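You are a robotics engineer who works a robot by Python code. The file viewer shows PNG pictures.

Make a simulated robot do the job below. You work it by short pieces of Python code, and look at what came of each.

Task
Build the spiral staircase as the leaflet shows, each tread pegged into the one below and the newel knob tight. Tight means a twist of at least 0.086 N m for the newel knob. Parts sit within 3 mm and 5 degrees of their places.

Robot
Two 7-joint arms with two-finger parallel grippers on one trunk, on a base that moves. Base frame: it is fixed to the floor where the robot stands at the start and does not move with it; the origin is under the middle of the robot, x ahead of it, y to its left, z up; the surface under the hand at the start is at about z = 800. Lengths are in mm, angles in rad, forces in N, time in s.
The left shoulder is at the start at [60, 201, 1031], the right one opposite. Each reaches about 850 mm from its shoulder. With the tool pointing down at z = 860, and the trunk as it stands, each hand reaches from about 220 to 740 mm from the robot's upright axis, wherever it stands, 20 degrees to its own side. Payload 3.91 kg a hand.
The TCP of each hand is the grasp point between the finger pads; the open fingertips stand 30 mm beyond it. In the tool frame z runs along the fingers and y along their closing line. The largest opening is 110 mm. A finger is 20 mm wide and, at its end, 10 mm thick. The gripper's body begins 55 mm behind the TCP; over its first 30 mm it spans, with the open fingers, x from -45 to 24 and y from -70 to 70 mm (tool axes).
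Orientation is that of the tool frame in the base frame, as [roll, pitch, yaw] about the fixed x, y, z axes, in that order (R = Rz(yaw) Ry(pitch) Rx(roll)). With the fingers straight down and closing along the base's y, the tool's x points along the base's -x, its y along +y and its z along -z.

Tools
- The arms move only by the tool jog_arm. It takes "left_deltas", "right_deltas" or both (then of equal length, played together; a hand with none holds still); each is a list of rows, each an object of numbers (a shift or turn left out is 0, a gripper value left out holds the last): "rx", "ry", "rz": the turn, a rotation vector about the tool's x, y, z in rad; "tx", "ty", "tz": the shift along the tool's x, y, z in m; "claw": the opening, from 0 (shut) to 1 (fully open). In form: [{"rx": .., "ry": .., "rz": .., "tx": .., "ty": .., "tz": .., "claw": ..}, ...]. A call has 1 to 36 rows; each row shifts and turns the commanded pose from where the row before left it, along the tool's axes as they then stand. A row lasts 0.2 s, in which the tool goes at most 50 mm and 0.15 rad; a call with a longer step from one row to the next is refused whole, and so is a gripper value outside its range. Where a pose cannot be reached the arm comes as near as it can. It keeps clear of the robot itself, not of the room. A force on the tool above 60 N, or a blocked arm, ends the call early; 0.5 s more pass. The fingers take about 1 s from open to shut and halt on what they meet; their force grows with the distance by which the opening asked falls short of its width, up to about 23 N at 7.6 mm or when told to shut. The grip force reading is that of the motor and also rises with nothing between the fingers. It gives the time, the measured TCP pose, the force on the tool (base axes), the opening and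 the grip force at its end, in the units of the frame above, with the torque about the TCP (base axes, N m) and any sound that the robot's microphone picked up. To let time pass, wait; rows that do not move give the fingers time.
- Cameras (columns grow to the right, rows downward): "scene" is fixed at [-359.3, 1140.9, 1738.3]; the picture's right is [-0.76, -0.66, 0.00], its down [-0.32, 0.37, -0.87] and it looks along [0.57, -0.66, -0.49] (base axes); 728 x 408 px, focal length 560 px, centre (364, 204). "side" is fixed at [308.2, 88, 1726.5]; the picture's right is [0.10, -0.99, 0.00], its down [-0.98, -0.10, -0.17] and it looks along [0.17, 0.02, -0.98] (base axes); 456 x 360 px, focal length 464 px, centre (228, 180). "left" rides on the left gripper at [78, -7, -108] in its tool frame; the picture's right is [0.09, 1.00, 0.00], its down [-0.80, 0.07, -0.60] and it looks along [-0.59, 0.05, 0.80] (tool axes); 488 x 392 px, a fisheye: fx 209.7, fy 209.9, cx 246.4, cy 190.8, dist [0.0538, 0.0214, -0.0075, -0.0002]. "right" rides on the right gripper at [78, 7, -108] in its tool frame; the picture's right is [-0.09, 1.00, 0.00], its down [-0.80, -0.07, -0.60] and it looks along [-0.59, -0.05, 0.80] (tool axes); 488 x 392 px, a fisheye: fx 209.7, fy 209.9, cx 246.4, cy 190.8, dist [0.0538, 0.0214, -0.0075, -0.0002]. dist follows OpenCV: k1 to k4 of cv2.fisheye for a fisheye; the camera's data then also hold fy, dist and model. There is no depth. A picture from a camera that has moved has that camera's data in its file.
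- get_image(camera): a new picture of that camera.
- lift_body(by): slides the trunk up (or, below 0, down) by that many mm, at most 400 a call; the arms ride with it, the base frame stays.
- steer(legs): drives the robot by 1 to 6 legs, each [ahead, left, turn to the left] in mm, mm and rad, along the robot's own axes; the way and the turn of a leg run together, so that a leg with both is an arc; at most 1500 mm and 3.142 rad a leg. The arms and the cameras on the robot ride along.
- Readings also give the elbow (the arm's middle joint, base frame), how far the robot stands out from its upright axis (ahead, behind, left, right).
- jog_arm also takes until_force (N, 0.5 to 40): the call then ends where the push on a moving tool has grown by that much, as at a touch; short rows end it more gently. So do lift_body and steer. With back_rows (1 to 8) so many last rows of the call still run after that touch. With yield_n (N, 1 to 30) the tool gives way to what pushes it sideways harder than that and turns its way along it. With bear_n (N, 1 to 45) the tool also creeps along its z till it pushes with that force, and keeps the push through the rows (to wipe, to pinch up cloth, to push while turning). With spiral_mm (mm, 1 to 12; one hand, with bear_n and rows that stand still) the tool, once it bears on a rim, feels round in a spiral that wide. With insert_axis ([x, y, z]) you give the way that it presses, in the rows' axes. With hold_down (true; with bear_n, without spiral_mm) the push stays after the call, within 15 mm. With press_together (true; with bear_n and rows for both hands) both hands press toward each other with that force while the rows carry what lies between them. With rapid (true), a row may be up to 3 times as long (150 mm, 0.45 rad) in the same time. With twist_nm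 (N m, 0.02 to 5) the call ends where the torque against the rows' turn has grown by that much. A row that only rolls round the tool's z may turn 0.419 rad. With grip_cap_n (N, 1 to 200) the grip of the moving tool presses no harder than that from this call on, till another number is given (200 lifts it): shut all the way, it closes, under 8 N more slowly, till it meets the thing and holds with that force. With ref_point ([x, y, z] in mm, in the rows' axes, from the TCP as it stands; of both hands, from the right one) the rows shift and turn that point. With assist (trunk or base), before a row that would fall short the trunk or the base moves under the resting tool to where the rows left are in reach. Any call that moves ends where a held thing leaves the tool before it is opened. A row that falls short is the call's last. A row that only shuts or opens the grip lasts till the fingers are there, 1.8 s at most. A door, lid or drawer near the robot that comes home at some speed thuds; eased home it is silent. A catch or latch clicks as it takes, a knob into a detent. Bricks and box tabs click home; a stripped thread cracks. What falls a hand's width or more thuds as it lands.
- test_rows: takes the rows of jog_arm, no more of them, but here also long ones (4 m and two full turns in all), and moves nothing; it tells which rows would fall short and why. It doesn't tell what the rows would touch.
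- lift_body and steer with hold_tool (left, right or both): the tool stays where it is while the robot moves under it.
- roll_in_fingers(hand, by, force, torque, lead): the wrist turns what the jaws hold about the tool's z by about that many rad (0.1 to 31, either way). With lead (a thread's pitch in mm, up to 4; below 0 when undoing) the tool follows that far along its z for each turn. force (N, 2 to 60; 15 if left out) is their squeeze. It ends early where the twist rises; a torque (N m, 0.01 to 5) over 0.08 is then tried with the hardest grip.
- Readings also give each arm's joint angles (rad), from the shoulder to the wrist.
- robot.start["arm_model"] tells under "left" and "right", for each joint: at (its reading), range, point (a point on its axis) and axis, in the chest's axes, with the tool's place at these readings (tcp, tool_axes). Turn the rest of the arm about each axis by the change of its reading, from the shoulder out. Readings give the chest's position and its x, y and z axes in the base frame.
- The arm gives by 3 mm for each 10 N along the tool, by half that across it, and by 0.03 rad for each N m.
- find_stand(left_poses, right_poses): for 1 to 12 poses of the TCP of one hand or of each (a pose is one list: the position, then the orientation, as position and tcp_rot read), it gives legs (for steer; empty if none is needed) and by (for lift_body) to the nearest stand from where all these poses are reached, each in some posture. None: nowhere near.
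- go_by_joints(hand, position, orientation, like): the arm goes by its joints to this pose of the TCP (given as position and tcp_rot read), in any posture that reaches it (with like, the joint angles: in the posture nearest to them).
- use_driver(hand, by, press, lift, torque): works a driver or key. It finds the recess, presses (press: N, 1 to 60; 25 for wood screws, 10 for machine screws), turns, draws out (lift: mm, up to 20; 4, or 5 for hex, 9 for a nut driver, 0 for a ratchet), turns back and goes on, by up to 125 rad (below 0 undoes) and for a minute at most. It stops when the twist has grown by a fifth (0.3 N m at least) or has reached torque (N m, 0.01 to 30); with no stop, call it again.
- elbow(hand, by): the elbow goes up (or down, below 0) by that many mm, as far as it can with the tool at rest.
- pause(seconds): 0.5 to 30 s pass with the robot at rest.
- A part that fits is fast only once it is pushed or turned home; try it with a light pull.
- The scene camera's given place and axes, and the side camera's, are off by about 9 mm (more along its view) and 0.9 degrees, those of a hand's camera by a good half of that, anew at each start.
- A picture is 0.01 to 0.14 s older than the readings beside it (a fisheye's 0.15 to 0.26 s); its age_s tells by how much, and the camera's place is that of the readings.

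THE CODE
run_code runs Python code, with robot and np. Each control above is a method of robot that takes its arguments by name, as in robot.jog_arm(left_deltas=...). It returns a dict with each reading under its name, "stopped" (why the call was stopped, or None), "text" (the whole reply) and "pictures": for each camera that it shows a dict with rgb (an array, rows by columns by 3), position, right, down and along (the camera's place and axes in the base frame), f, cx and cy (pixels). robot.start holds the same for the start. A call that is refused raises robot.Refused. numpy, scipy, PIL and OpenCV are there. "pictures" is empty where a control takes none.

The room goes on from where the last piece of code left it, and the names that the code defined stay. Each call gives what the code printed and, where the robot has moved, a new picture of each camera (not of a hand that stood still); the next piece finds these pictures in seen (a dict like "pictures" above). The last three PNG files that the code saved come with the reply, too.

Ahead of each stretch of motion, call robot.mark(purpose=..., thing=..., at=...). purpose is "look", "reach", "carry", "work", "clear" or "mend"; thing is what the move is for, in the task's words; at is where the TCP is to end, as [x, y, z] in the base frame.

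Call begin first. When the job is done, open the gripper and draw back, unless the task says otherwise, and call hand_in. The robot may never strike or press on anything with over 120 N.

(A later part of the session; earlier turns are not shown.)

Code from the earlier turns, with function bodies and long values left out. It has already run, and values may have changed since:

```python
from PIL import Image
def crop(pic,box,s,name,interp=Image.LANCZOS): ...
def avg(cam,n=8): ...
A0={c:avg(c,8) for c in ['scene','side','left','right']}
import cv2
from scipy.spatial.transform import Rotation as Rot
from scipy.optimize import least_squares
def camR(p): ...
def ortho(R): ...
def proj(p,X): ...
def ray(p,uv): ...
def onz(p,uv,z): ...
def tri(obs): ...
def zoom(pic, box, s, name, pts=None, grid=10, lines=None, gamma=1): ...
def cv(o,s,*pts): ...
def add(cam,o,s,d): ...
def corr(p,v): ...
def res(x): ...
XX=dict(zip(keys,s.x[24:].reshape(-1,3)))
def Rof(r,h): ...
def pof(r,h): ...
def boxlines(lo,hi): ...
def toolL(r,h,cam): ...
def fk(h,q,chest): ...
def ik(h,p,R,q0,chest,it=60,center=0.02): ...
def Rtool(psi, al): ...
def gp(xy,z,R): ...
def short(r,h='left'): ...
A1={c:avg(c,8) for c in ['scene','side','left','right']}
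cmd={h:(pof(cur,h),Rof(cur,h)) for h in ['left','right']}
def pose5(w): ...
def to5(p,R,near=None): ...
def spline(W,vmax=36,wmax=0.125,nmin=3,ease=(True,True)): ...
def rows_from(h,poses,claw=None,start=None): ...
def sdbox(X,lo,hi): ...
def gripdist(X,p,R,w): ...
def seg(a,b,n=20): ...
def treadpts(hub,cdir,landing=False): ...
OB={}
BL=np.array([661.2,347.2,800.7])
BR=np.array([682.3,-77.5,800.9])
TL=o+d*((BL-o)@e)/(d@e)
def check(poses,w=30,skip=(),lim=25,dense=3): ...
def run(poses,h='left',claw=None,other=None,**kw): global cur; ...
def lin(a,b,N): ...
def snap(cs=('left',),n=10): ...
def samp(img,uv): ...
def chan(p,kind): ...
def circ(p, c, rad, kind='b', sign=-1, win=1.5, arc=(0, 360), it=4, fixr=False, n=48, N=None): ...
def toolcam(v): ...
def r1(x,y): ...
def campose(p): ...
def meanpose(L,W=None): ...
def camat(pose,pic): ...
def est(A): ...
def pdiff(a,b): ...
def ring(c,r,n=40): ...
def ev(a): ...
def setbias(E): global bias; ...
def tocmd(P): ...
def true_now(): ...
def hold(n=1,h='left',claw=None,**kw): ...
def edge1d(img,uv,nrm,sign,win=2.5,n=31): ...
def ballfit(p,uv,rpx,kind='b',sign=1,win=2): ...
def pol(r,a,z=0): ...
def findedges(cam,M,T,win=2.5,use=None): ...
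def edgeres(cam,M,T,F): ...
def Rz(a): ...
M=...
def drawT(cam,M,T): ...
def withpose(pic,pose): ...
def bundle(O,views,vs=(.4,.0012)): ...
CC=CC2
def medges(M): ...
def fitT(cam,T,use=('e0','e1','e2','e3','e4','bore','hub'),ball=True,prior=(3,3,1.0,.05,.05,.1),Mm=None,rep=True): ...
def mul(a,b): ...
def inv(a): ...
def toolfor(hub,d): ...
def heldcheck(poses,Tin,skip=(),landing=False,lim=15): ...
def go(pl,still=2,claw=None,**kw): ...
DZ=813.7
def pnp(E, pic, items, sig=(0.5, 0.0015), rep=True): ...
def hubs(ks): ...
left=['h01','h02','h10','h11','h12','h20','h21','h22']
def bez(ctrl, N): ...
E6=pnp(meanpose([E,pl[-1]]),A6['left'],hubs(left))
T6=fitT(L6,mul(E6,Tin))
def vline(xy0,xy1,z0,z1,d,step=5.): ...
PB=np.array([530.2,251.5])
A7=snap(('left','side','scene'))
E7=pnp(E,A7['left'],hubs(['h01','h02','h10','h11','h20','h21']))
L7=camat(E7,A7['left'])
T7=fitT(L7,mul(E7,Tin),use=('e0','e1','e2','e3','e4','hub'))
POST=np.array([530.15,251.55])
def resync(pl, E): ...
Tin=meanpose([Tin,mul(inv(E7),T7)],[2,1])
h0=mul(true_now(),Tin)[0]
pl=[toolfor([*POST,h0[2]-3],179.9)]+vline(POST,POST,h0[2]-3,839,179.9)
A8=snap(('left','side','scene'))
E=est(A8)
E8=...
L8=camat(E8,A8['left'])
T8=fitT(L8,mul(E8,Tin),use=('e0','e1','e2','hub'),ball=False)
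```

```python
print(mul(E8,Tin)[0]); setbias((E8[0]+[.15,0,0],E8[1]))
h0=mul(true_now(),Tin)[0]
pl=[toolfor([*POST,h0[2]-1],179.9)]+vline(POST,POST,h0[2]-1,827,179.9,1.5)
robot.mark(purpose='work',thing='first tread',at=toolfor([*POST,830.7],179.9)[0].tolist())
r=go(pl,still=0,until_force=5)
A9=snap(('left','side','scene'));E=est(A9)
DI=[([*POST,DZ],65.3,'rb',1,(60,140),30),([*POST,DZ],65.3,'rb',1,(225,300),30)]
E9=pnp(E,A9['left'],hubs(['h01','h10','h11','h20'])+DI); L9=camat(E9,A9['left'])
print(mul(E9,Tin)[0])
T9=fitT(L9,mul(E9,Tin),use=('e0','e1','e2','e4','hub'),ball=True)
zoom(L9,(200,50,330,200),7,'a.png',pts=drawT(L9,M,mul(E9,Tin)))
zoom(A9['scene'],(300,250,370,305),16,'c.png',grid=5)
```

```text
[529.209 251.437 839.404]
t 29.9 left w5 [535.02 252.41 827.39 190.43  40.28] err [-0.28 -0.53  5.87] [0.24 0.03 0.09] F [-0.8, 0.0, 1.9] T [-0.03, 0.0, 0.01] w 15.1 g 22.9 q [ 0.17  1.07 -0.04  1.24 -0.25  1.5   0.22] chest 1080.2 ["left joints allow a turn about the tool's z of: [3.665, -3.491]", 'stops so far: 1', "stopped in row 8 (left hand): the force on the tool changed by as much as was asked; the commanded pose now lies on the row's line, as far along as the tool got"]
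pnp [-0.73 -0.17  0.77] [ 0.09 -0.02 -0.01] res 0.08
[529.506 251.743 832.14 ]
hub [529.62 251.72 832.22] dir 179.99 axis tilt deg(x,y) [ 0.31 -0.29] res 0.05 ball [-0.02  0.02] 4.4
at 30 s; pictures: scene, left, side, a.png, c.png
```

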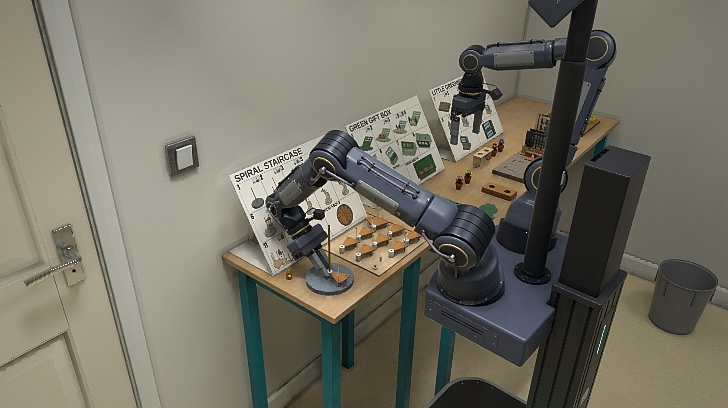

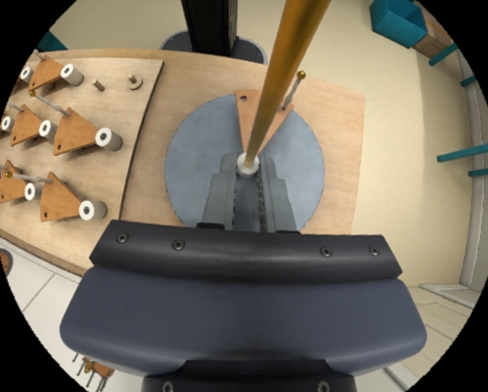

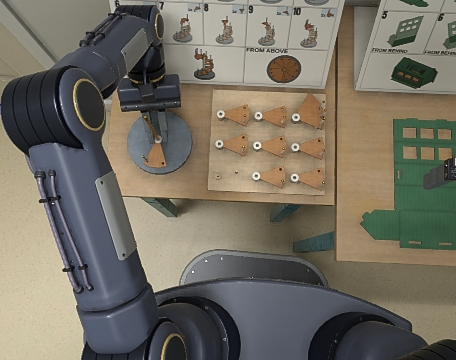

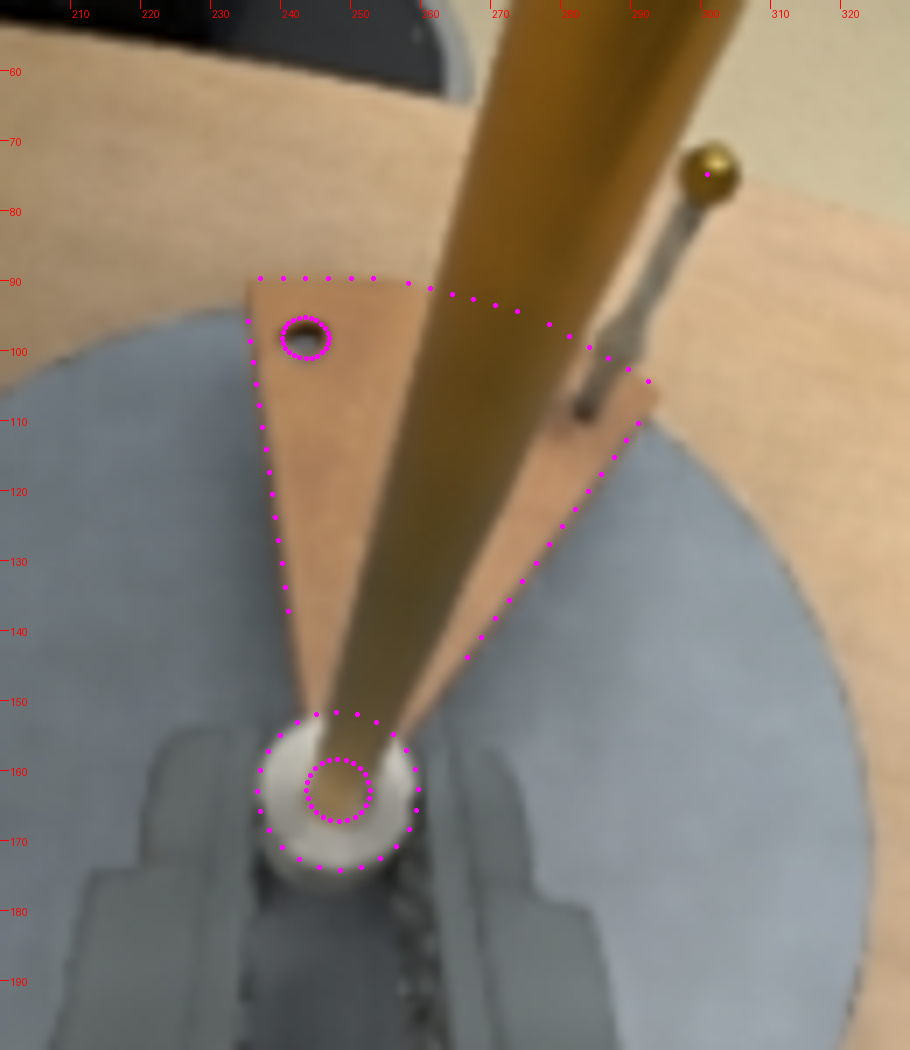

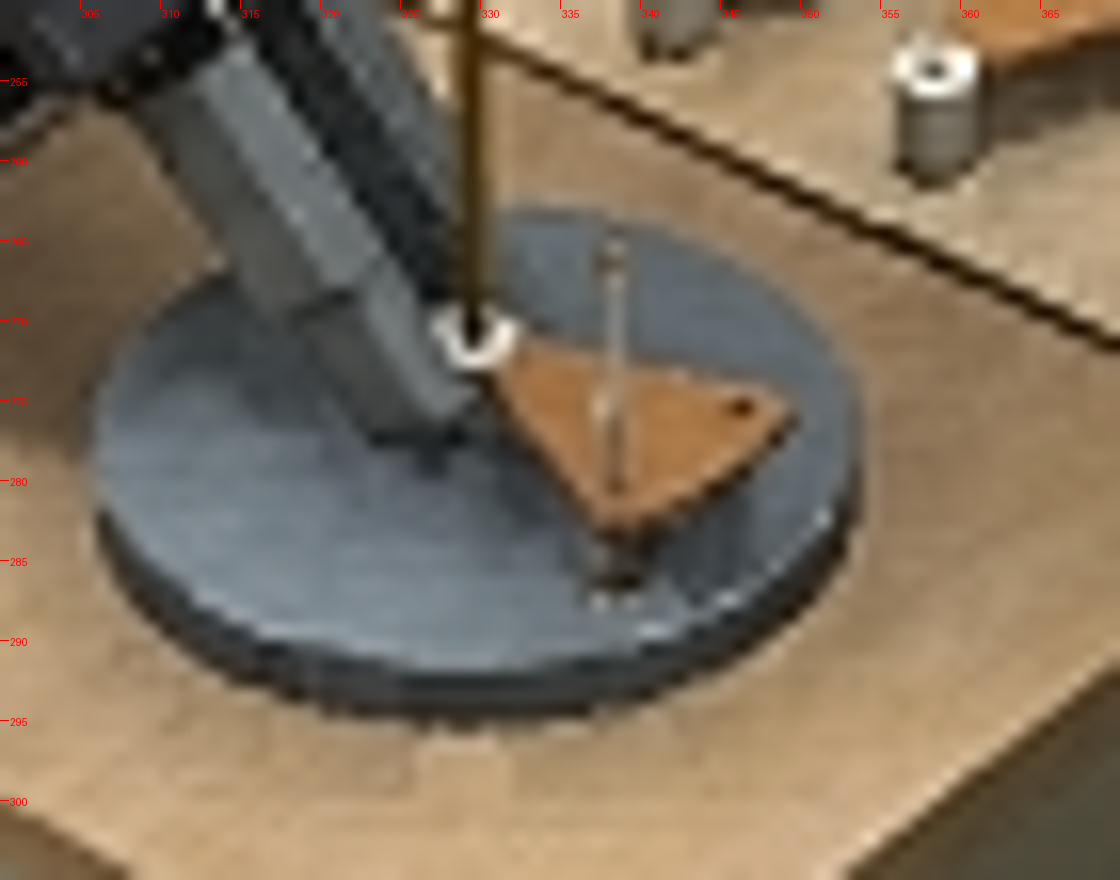

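```python
resync(pl,E9); setbias(E9)
h0=mul(true_now(),Tin)[0]
pl=[toolfor([*POST,h0[2]-d],179.95) for d in (1,2,2.5)]
r=go(pl,still=3)
print(r['text'])
A10=snap(('left','side','scene'));E=est(A10)
E10=pnp(E,A10['left'],hubs(['h01','h10','h11','h20'])+DI); L10=camat(E10,A10['left'])
print(mul(E10,Tin)[0],E10[0])
T10=fitT(L10,mul(E10,Tin),use=('e0','e1','e2','e4','hub'),ball=True)
zoom(L10,(200,50,330,200),7,'a.png',pts=drawT(L10,M,mul(E10,Tin)))
zoom(A10['scene'],(300,250,370,305),16,'c.png',grid=5,gamma=.7)
```

```text
t 31.1 left w5 [535.68 250.79 827.32 190.05  40.39] err [-0.21 -1.87  3.13] [ 0.02  0.17 -0.  ] F [-3.6, 0.8, 9.0] T [0.0, 0.18, 0.01] w 15.1 g 22.7 q [ 0.17  1.07 -0.04  1.23 -0.25  1.5   0.21] chest 1080.3 ["left joints allow a turn about the tool's z of: [3.665, -3.491]", 'stops so far: 1']
clock: 31.1
left_position: [551.0, 253.5, 845.6]
left_tcp_rot: [-3.142, -0.705, -2.966]
left_wrist_force: [-3.6, 0.8, 9.0]
left_mean force: [-3.38, 0.84, 8.82]
left_torque: [0.0, 0.18, 0.01]
left_grip_width: 15.1
left_grasp_force: 22.7
left_joint angles: [0.166, 1.073, -0.037, 1.234, -0.25, 1.504, 0.206]
left_elbow: [454.0, 302.6, 1217.2]
right_position: [437.8, -230.8, 1133.1]
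right_tcp_rot: [3.141, -0.001, -3.14]
right_wrist_force: [0.0, -0.2, 0.7]
right_mean force: [-0.36, -0.21, 0.02]
right_torque: [-0.03, 0.01, 0.0]
right_grip_width: 109.8
right_grasp_force: 0.0
right_joint angles: [-0.344, -0.058, -0.117, 1.902, -0.354, 1.391, 0.307]
right_elbow: [142.8, -326.0, 1393.4]
left joints allow a turn about the tool's z of: [3.665, -3.491]
trunk travel left (down, up): [-525.0, 65.0]
robot x, y, heading: [102.8, 2.0, 0.005]
stands out: [633.0, 287.0, 367.0, 393.0]
chest position: [103.2, -0.6, 1080.3]
chest axes: [[1.0, 0.0016, -0.0011], [-0.0016, 1.0, 0.0002], [0.0011, -0.0002, 1.0]]
stops so far: 1
pnp [-0.65  0.21  1.02] [ 0.13 -0.   -0.04] res 0.09
[530.197 251.227 831.972] [550.529 254.646 845.952]
hub [530.33 251.18 832.1 ] dir 179.49 axis tilt deg(x,y) [0.28 0.09] res 0.06 ball [-0.01  0.02] 4.46
at 31 s; pictures: scene, side, a.png, c.png
```

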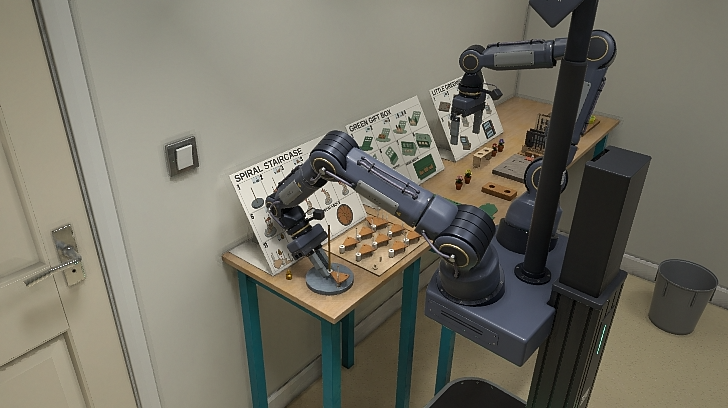

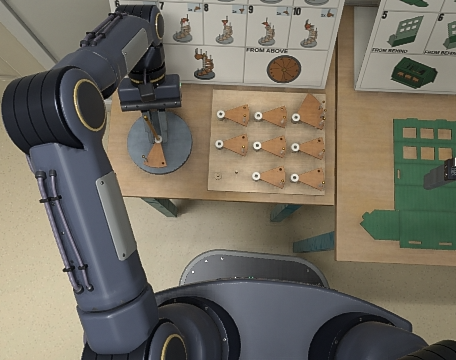

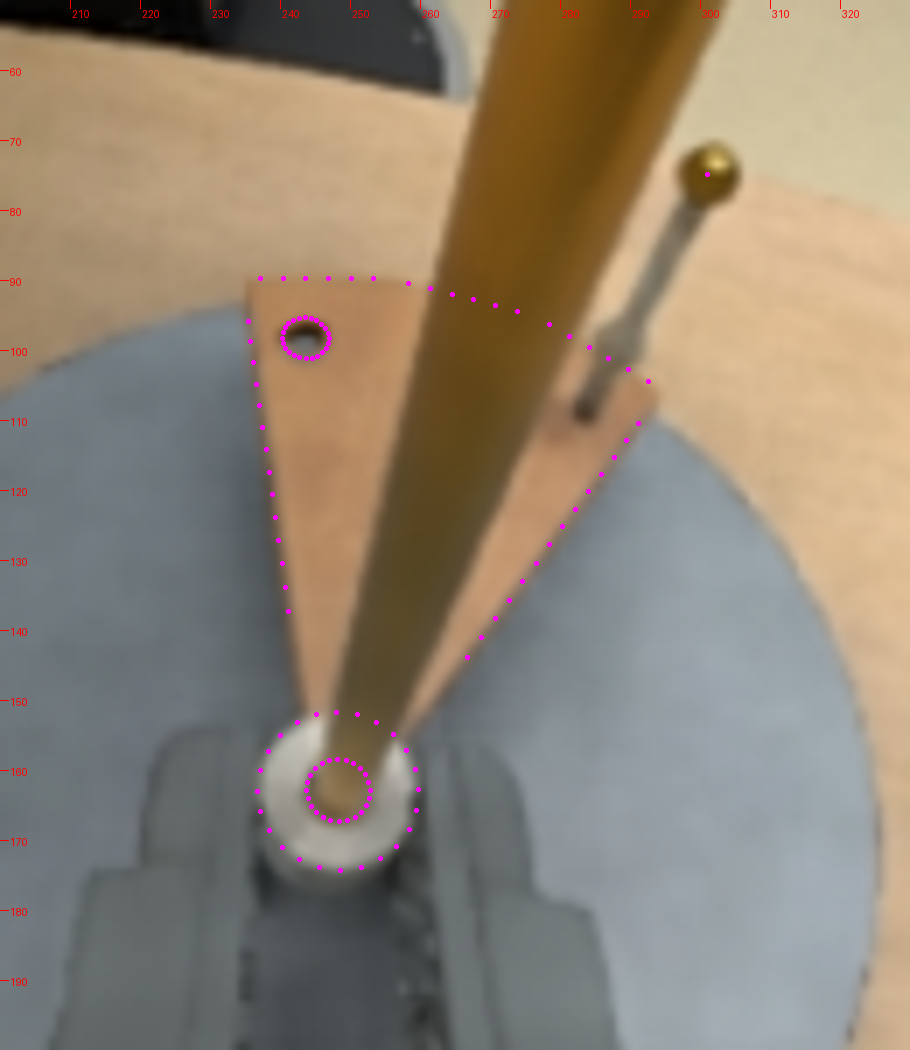

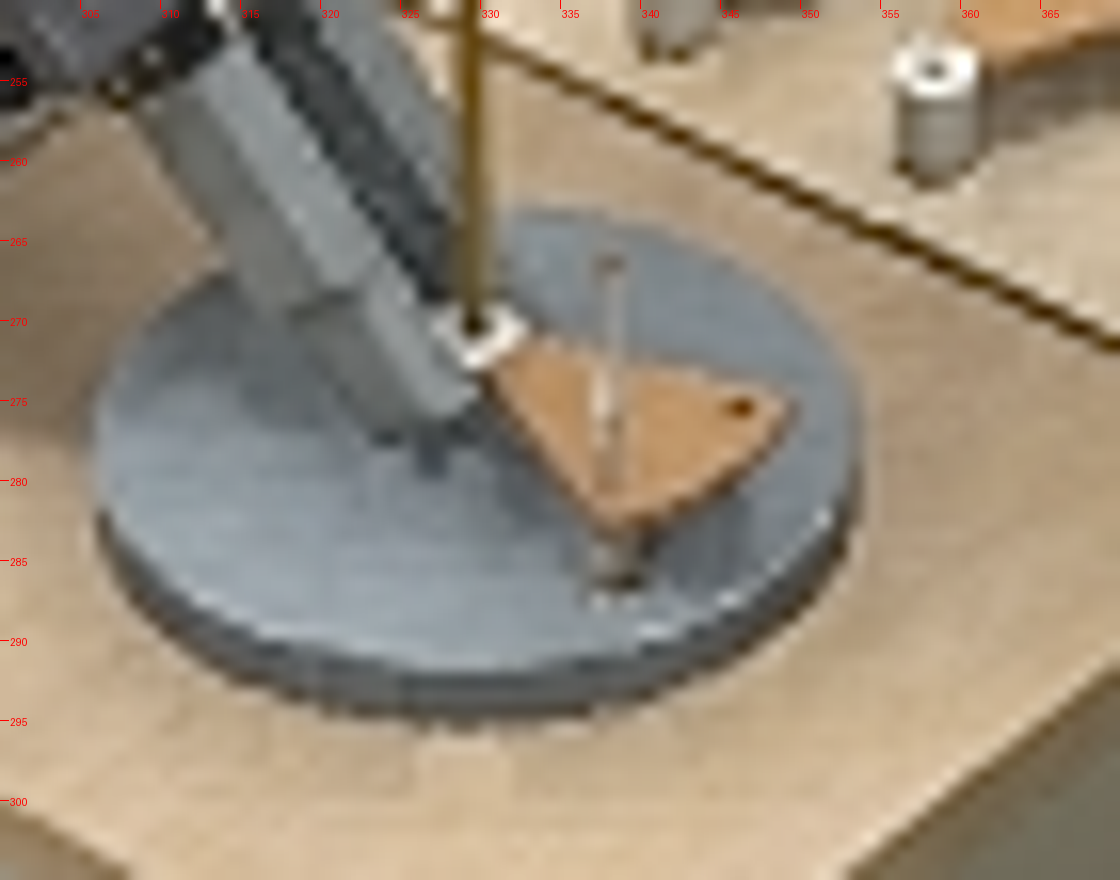

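```python
robot.mark(purpose='clear',thing='first tread',at=toolfor([*POST,h0[2]+.3],179.95)[0].tolist())
pl=[toolfor([POST[0]-.3,POST[1],h0[2]+d],179.95) for d in (-1,.3)]
r=go(pl,still=3,claw=[0,.24])
A11=snap(('left','side','scene'));E=est(A11)
E11=pnp(E,A11['left'],hubs(['h01','h10','h11','h20'])+DI); L11=camat(E11,A11['left'])
print(mul(E11,Tin)[0],E11[0])
T11=fitT(L11,mul(E11,Tin),use=('e0','e1','e2','e4','hub'),ball=True,prior=(3,3,3,.05,.05,.1))
zoom(L11,(200,50,330,200),7,'a.png',pts=drawT(L11,M,mul(E11,Tin)))
zoom(A11['scene'],(300,250,370,305),16,'c.png',grid=5,gamma=.7)
```

```text
t 32.2 left w5 [535.12 252.32 827.58 189.93  40.22] err [-0.51 -0.47  0.63] [ 0.31  0.05 -0.11] F [0.5, -0.1, -0.2] T [-0.01, 0.03, -0.02] w 26.6 g 0.0 q [ 0.16  1.07 -0.04  1.24 -0.25  1.5   0.21] chest 1081.2 ["left joints allow a turn about the tool's z of: [3.665, -3.665]", 'stops so far: 1']
pnp [ 0.7  -0.33  1.  ] [ 0.08 -0.06 -0.01] res 0.09
[530.874 251.14  832.37 ] [551.141 254.481 846.463]
hub [529.22 251.25 829.24] dir 180.76 axis tilt deg(x,y) [-1.84  1.48] res 0.07 ball [-0.01 -0.01] 4.35
at 32 s; pictures: scene, left, side, a.png, c.png
```

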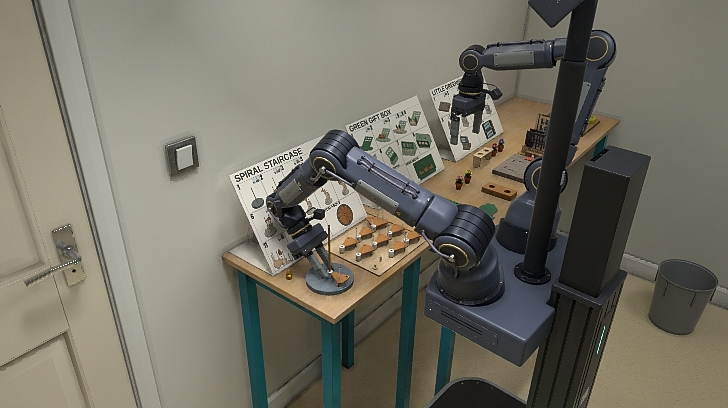

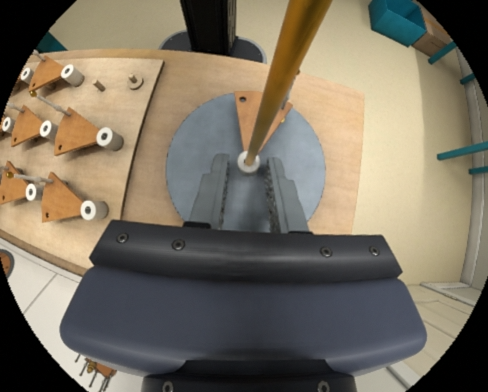

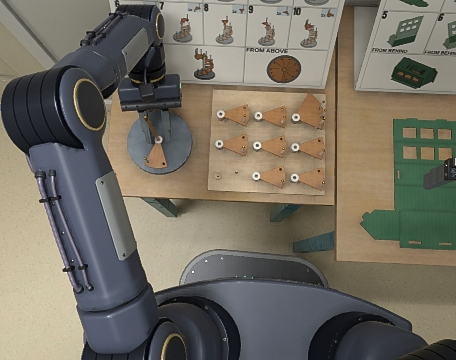

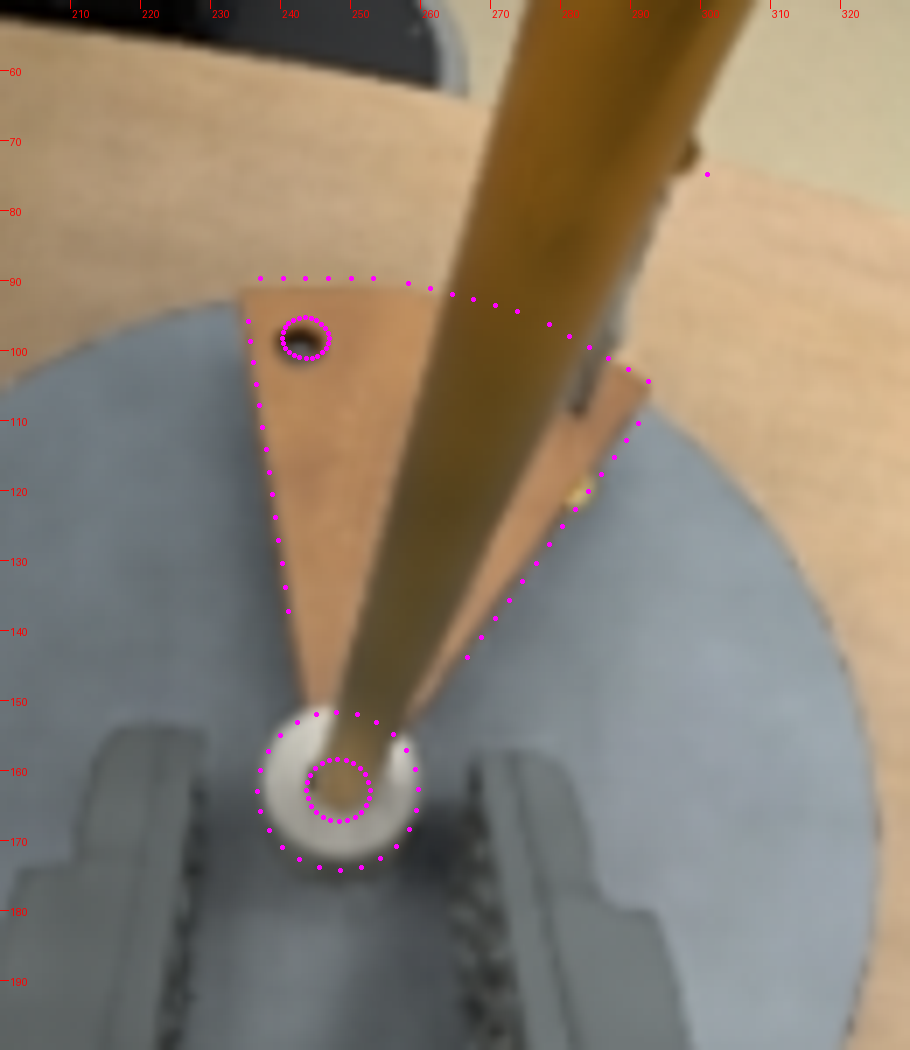

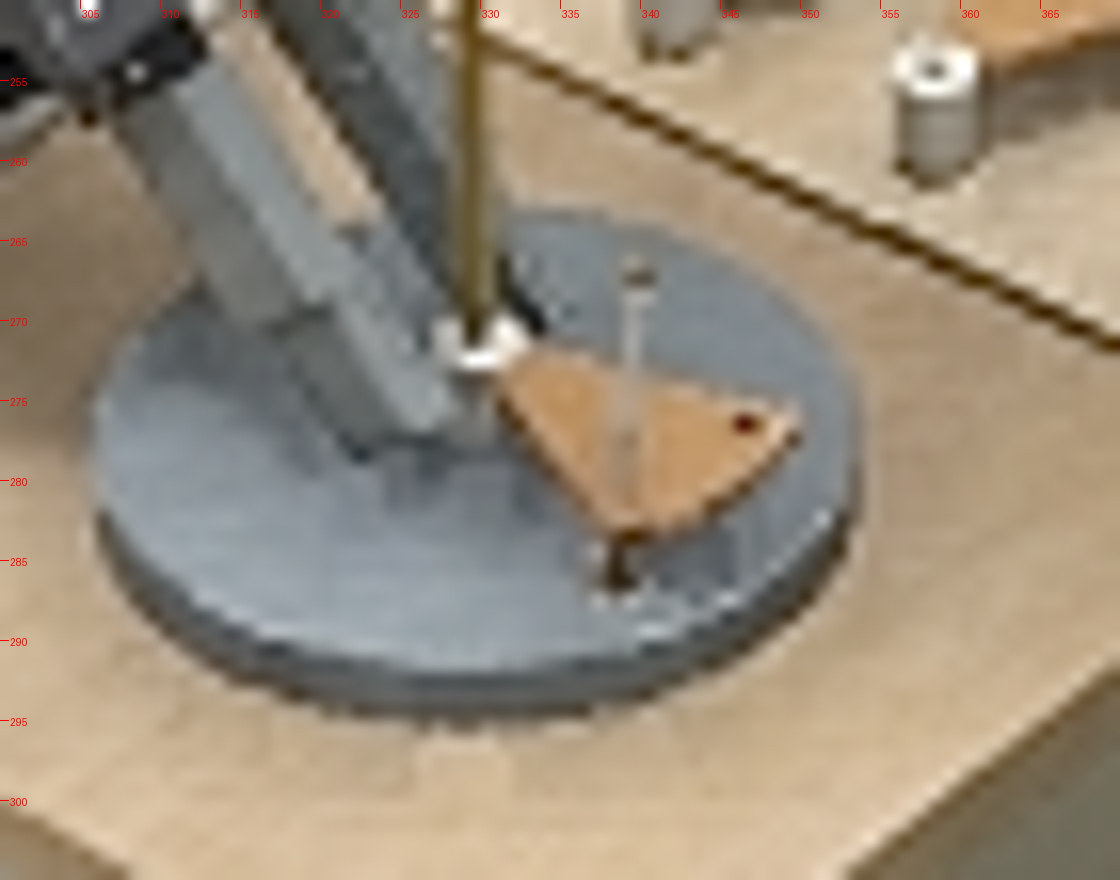

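```python
sd=corr(A11['side'],CC['side']); sc=corr(A11['scene'],CC['scene']); sc10=corr(A10['scene'],CC['scene']); sd10=corr(A10['side'],CC['side'])
zoom(sd,(135,125,180,175),20,'a.png',grid=5); zoom(sd10,(135,125,180,175),20,'b.png',grid=5)
zoom(L11,(270,55,310,130),14,'c.png',grid=5)
print(proj(sc10,T10[0]+T10[1]@pol(50,-18,45)),proj(sd10,T10[0]+T10[1]@pol(50,-18,45)))
```

```text
[[338.236 266.431]] [[143.291 156.618]]
at 32 s; pictures: a.png, b.png, c.png
```

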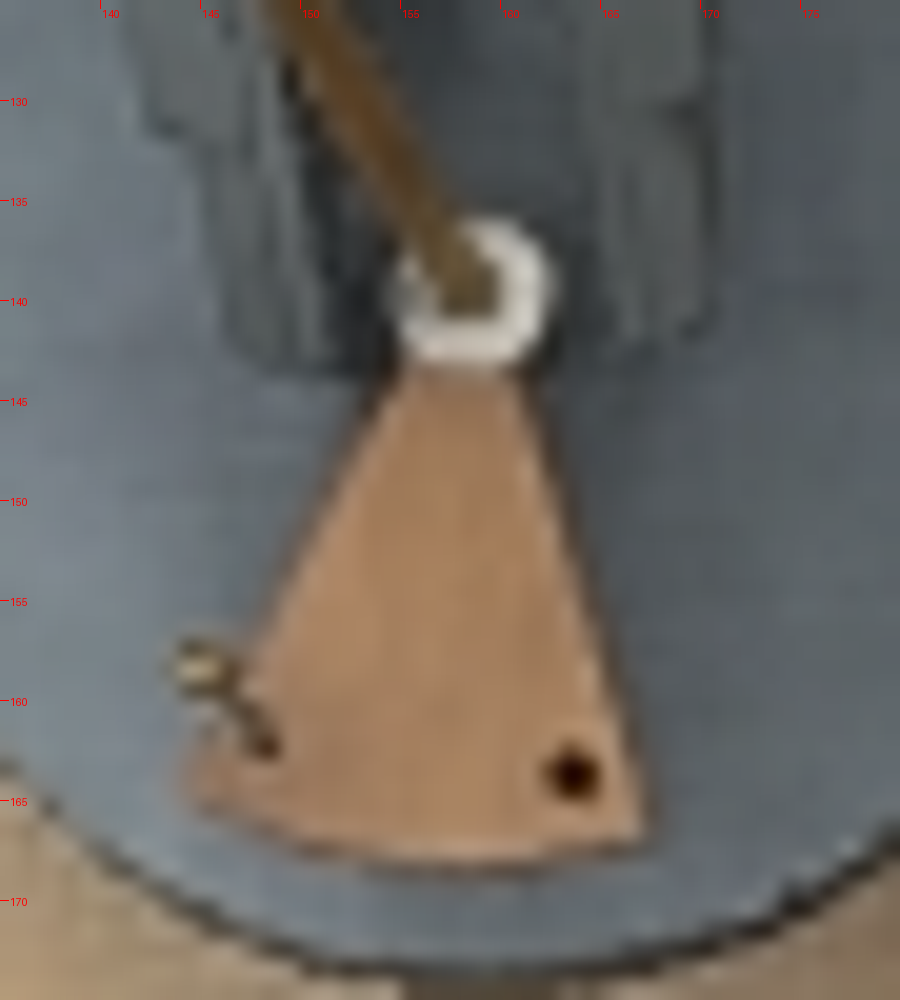

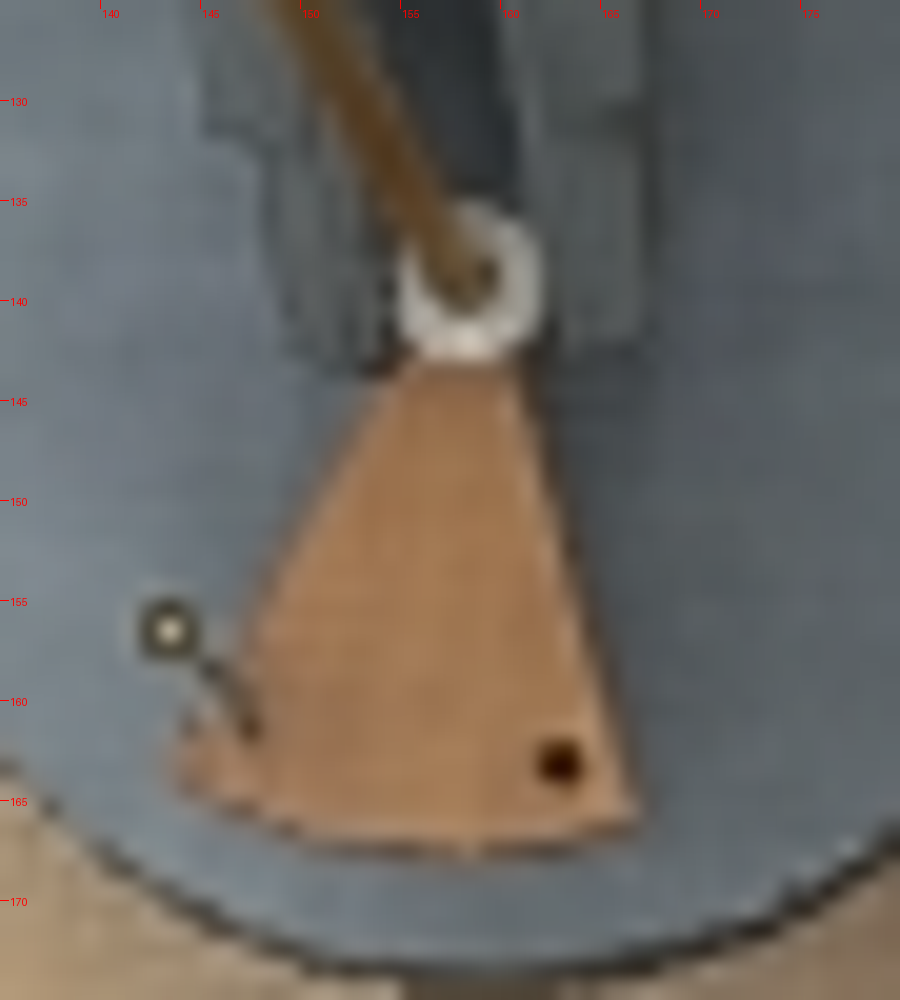

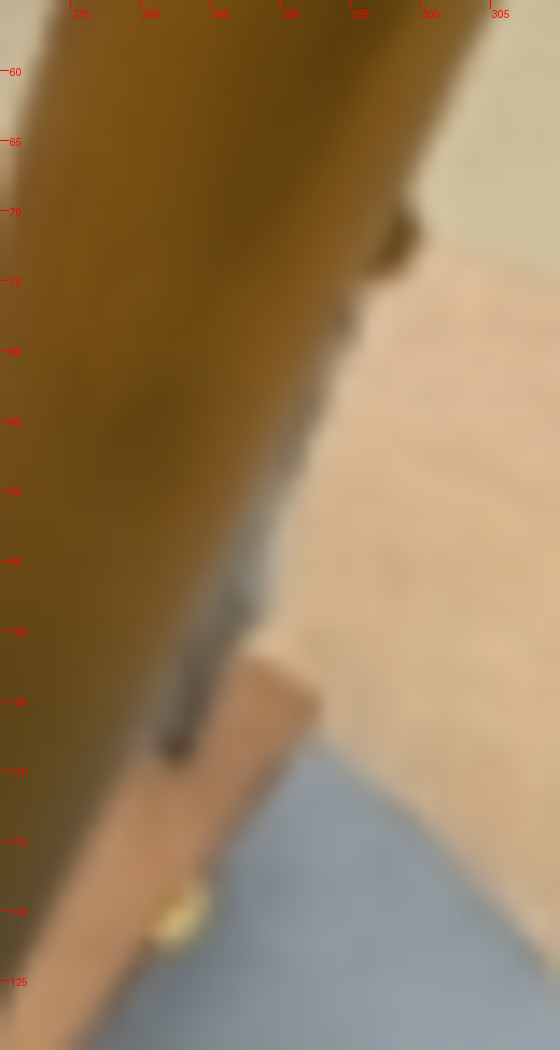

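```python
def fitT2(cam,T,pts,use=('e0','e1','e2','e4','hub'),prior=(3,3,3,.1,.1,.1),Mm=None):
    Mm=Mm or M; T0=T; x=np.zeros(6); mkT=lambda x:(T0[0]+x[:3],Rot.from_rotvec(x[3:]).as_matrix()@T0[1])
    for it in range(4):
        F=findedges(cam,Mm,mkT(x),win=3.5 if it<2 else 2.2,use=use)
        def f(x):
            T=mkT(x); return np.concatenate(edgeres(cam,Mm,T,F)+[x/np.array(prior)*.25]+[w*(proj(c,T[0]+T[1]@X)[0]-uv) for c,X,uv,w in pts])
        s=least_squares(f,x,loss='cauchy',f_scale=.4); x=s.x
    T=mkT(x)
    print('hub',T[0].round(2),'dir',round(np.degrees(np.arctan2(T[1][1,0],T[1][0,0]))%360,2),'tilt',np.degrees(T[1][:2,2]).round(2),'res',np.median(np.abs(s.fun)).round(2),[(proj(c,T[0]+T[1]@X)[0]-uv).round(1).tolist() for c,X,uv,w in pts])
    print(' peg top',(T[0]+T[1]@pol(50,-18,0)).round(2),'peg -17',(T[0]+T[1]@pol(50,-18,-17)).round(2),'hole',(T[0]+T[1]@pol(50,18,0)).round(2),'hub bottom',(T[0]-17*T[1][:,2]).round(2))
    return T
BP=pol(M['br'],M['ba'],M['bz']); HP=pol(50,17.8,-.4)
print(proj(sd10,T10[0]+T10[1]@HP),proj(sc10,T10[0]+T10[1]@HP))
T11=fitT2(L11,mul(E11,Tin),[(L11,BP,(295.7,71),1),(sd,BP,(144.9,158.5),1),(sc,BP,(339.9,267.3),1),(sd,HP,(163.6,163.7),1),(sc,HP,(346.6,276.4),1)])
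T10b=fitT2(L10,mul(E10,Tin),[(L10,BP,(301.3,74.7),1),(sd10,BP,(143.4,156.5),1),(sc10,BP,(338.1,266.4),1),(sd10,HP,(163,163.1),1),(sc10,HP,(346.4,275.4),1)])
```

```text
[[163.051 163.414]] [[346.451 275.415]]
hub [529.55 251.2  831.31] dir 180.63 tilt [-2.06 -3.1 ] res 0.1 [[0.1, 0.1], [0.2, -0.1], [-0.0, -0.3], [0.1, 0.3], [0.2, 0.0]]
 peg top [481.84 266.1  830.4 ] peg -17 [482.45 267.02 813.44] hole [482.23 235.25 828.75] hub bottom [530.16 252.12 814.35]
hub [530.37 251.18 832.27] dir 179.51 tilt [ 0.21 -0.03] res 0.06 [[-0.1, 0.1], [-0.1, 0.0], [0.1, 0.0], [0.0, 0.3], [0.0, -0.0]]
 peg top [482.95 267.04 832.45] peg -17 [482.89 267.05 815.45] hole [482.68 236.14 832.44] hub bottom [530.31 251.19 815.27]
at 32 s; pictures: none, as the robot has not moved
```

```python
setbias(E11)
placed={1:T11}
def zk(k): return DZ+17*k
def dk(k): return 179.95+36*(k-1)
def addplaced(k): OB['s%d'%k]=treadpts([*POST,zk(k)],dk(k),k==9)
addplaced(1); OB['post']=seg([*POST,813],[*POST,977],60)
def grasp5(hub,psi,al,T=(-.5,-11)):
    a=np.radians(al); return np.r_[np.array(hub)+(T[0]-6*np.sin(a))*ev(psi)+[0,0,T[1]+6*np.cos(a)],psi,al]
def check(poses,w=30,skip=(),lim=25,dense=3):
    out={}; PP=[]
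    for a,b in zip(poses[:-1],poses[1:]):
        rv=Rot.from_matrix(a[1].T@b[1]).as_rotvec()
        for u in np.arange(dense)/dense: PP.append((a[0]+(b[0]-a[0])*u,a[1]@Rot.from_rotvec(rv*u).as_matrix()))
    PP.append(poses[-1])
    for k,X in OB.items():
        if k in skip: continue
        for i,(p,R) in enumerate(PP):
            for n,dd in gripdist(X,p,R,w).items():
                m=dd.min()
                if m<lim and m<out.get((k,n),(1e9,))[0]: out[(k,n)]=(round(float(m),1),round(i/dense,1))
    return '; '.join('%s/%s %s@%s'%(k[0],k[1],*v) for k,v in out.items())
wa=to5(*true_now(),190)
g=grasp5(XX['h20'],267,30,(-1,-11))
back=lambda w,d: w-np.r_[d*Rtool(w[3],w[4])[:,2],0,0]
W=[wa,back(wa,35),[590,250,885,200,35],[608,180,900,245,30],g+[0,3,70,0,0],g+[0,0,30,0,0],g]
pl=spline(W,vmax=28);print(len(pl),check([true_now()]+pl,27))
```

```text
17 post/tip 12.6@1.3; post/fing 15.5@0.0; post/cam 17.0@0.0; post/hous 19.8@17.0; t20/tip 5.5@15.7; t20/fing 15.3@17.0; leaflet/hous 18.3@2.0; disc/tip 4.5@0.0; disc/fing 22.3@0.0; s1/tip 4.9@0.7; s1/fing 18.7@0.0
at 32 s; pictures: none, as the robot has not moved
```

```python
X6,e_=tri([(corr(A0['side'],CC['side']),np.array((117.6,4.0))),(corr(A0['scene'],CC['scene']),np.array((225+218/8,130+692/8))),(corr(A1['left'],CC['left']),np.array((300-182/6,235-105/6)))])
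n_=np.cross(BR-BL,TL-BL);n_/=np.linalg.norm(n_);print(X6,e_,n_,(X6-BL)@n_)
W=[wa,wa+[12,2,28,0,0],[572,245,895,203,33],[603,175,905,248,30],g+[0,3,70,0,0],g+[0,0,30,0,0],g]
pl=spline(W,vmax=28);print(len(pl),check([true_now()]+pl,27))
print(robot.test_rows(left_deltas=rows_from('left',tocmd(pl)))['text'])
```

```text
[744.392 332.64  952.895] [array([-0. , -0.3]), array([0.1, 0. ]), array([ 0.1, -0.2])] [-0.876 -0.043  0.481] 1.0238850100084016
17 post/tip 11.1@2.3; post/fing 15.5@0.0; post/cam 17.0@0.0; post/hous 19.8@17.0; t20/tip 5.5@15.7; t20/fing 15.3@17.0; leaflet/hous 20.9@0.0; disc/tip 4.5@0.0; disc/fing 22.3@0.0; s1/tip 4.9@1.0; s1/fing 18.7@0.0
every row is in reach
at 32 s; pictures: scene, side
```

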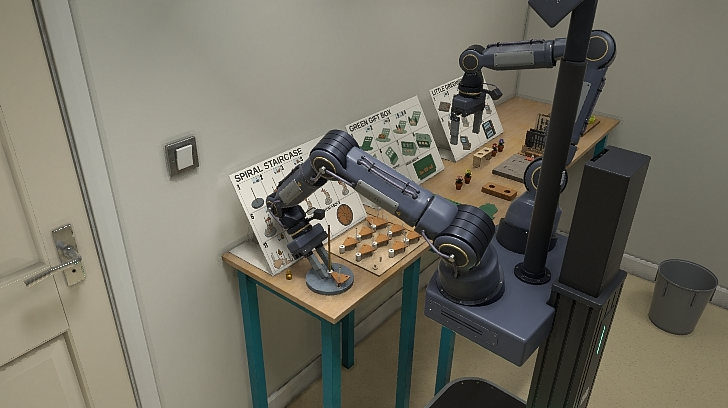

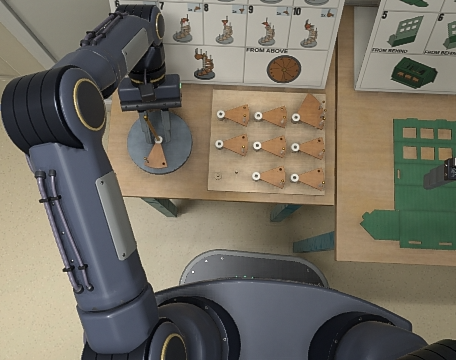

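```python
robot.mark(purpose='reach',thing='second tread',at=pl[-1][0].tolist())
r=go(pl)
left.remove('h20')
def look(ks,extra=(),n=10,cs=('left',),ref=None):
    A=snap(cs,n); E=est(A)
    if ref is not None: E=meanpose([E,ref],[2,1])
    E=pnp(E,A['left'],hubs(ks)+list(extra)); return A,E,camat(E,A['left'])
A,E,L=look(['h10','h20','h21','h11','h01'],cs=('left','side','scene'));print(pdiff(E,pl[-1]))
T=fitT(L,(XX['h20'],Rz(272.75)));print(mul(inv(E),T)[0])
zoom(L,(180,50,330,210),6,'a.png',pts=drawT(L,M,T))
```

```text
t 36.1 left w5 [594.63 137.26 817.2  267.    30.42] err [-1.04 -0.63  0.16] [-0.06 -0.18 -0.08] F [-0.3, -0.1, -0.7] T [0.02, 0.02, 0.0] w 26.6 g 0.1 q [ 0.11  0.9  -0.08  1.63  0.37  0.7   1.07] chest 1081.2 ["left joints allow a turn about the tool's z of: [5.061, -2.443]", 'stops so far: 1']
pnp [-0.18 -0.07  0.47] [-0.   -0.08  0.01] res 0.14
(array([-1.56, -0.25, -0.87]), array([-0.46, -0.17,  0.04]))
hub [595.7  133.04 823.79] dir 272.74 axis tilt deg(x,y) [-0.19 -0.19] res 0.09 ball [-0.01  0.03] 4.87
[ 6.369 -1.558 20.317]
at 36 s; pictures: scene, left, side, a.png
```

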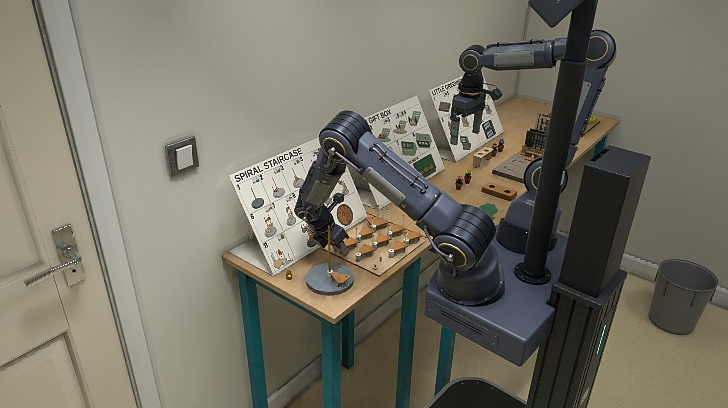

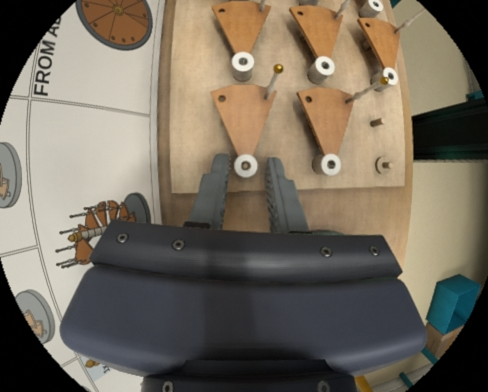

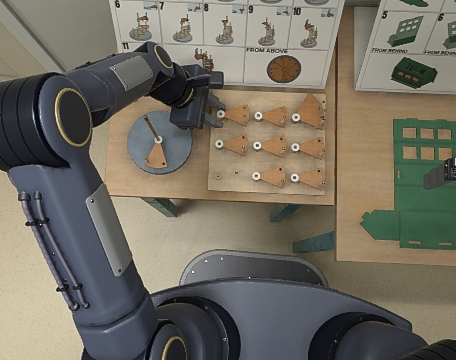

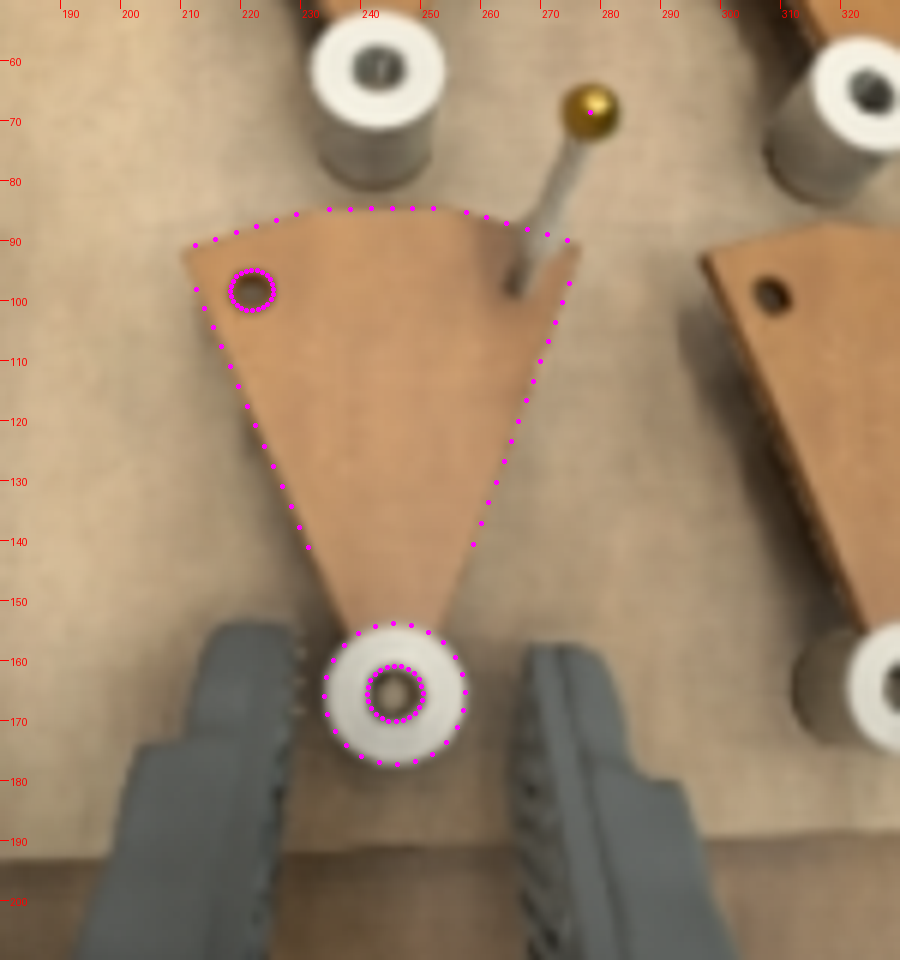

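```python
def closeon(E,T,g,dy=.15):
    setbias(E); P_=pose5(g); hubt=P_[1].T@(T[0]-P_[0]); P_=(P_[0]+P_[1][:,1]*(hubt[1]-dy),P_[1])
    return go([P_]*2,still=3,claw=0.0),P_
r,P_=closeon(E,T,g)
A,E,L=look(['h10','h21','h11','h01'],ref=P_);print(pdiff(E,P_))
T=fitT(L,(XX['h20'],Rz(272.75)));Tin=mul(inv(E),T);print(Tin[0]); setbias(E)
zoom(L,(180,50,330,210),6,'a.png',pts=drawT(L,M,T))
# rectify the leaflet's picture
def rectleaf(cam,u0,u1,v0,v1,s,name):
    eu=(BR-BL)/np.linalg.norm(BR-BL); evv=(TL-BL)/np.linalg.norm(TL-BL)
    U,V=np.meshgrid(np.arange(u0,u1,1/s),np.arange(v1,v0,-1/s)); X=BL+U[...,None]*eu+V[...,None]*evv
    uv=proj(cam,X.reshape(-1,3)).reshape(*U.shape,2).astype(np.float32)-.5
    Image.fromarray(cv2.remap(cam['rgb'],uv[...,0],uv[...,1],cv2.INTER_CUBIC)).save(name)
rectleaf(L,60,425,0,180,3.5,'b.png')
del OB['t20']
wa=to5(*true_now(),267); wb=to5(*toolfor([*POST,997.5],dk(2)),210)
W=[wa,wa+[0,0,40,0,0],[597,140,920,265,30],[580,190,1005,235,30],wb+[4,-8,18,2,0],wb]
pl=spline(W,vmax=30);print(len(pl),check([true_now()]+pl,15),heldcheck([true_now()]+pl,Tin))
dn=spline([wb,to5(*toolfor([*POST,zk(2)],dk(2)),210)]);print(check(dn,15),heldcheck(dn,Tin))
```

```text
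t 37.2 left w5 [597.45 138.18 817.83 267.05  30.08] err [-0.02 -0.07 -0.01] [-0.18 -0.37  0.02] F [0.6, 0.7, 2.4] T [-0.07, -0.03, 0.01] w 14.9 g 22.1 q [ 0.1   0.9  -0.08  1.63  0.36  0.7   1.08] chest 1081.3 ["left joints allow a turn about the tool's z of: [5.061, -2.443]", 'stops so far: 1']
pnp [-0.31 -0.73  0.52] [ 0.01 -0.05  0.  ] res 0.12
(array([ 0.02, -0.1 ,  0.2 ]), array([-0.02, -0.15,  0.07]))
hub [595.81 132.73 823.54] dir 272.57 axis tilt deg(x,y) [-0.05  0.02] res 0.12 ball [-0.01  0.04] 4.82
[ 6.322  0.109 21.662]
14 post/hous 19.6@0.0; post/tip 12.0@14.0 {'post': (8.6, 13), 't21': (9.4, 0)}
post/tip 7.4@7.0; post/fing 8.1@2.3; post/body 23.0@3.7; post/cam 13.3@7.0; post/stalk 21.7@7.0; disc/tip 19.8@7.0; s1/tip 4.4@7.0 {'post': (8.0, 6), 'disc': (13.8, 6), 's1': (0.1, 6)}
at 37 s; pictures: scene, left, side, a.png, b.png
```

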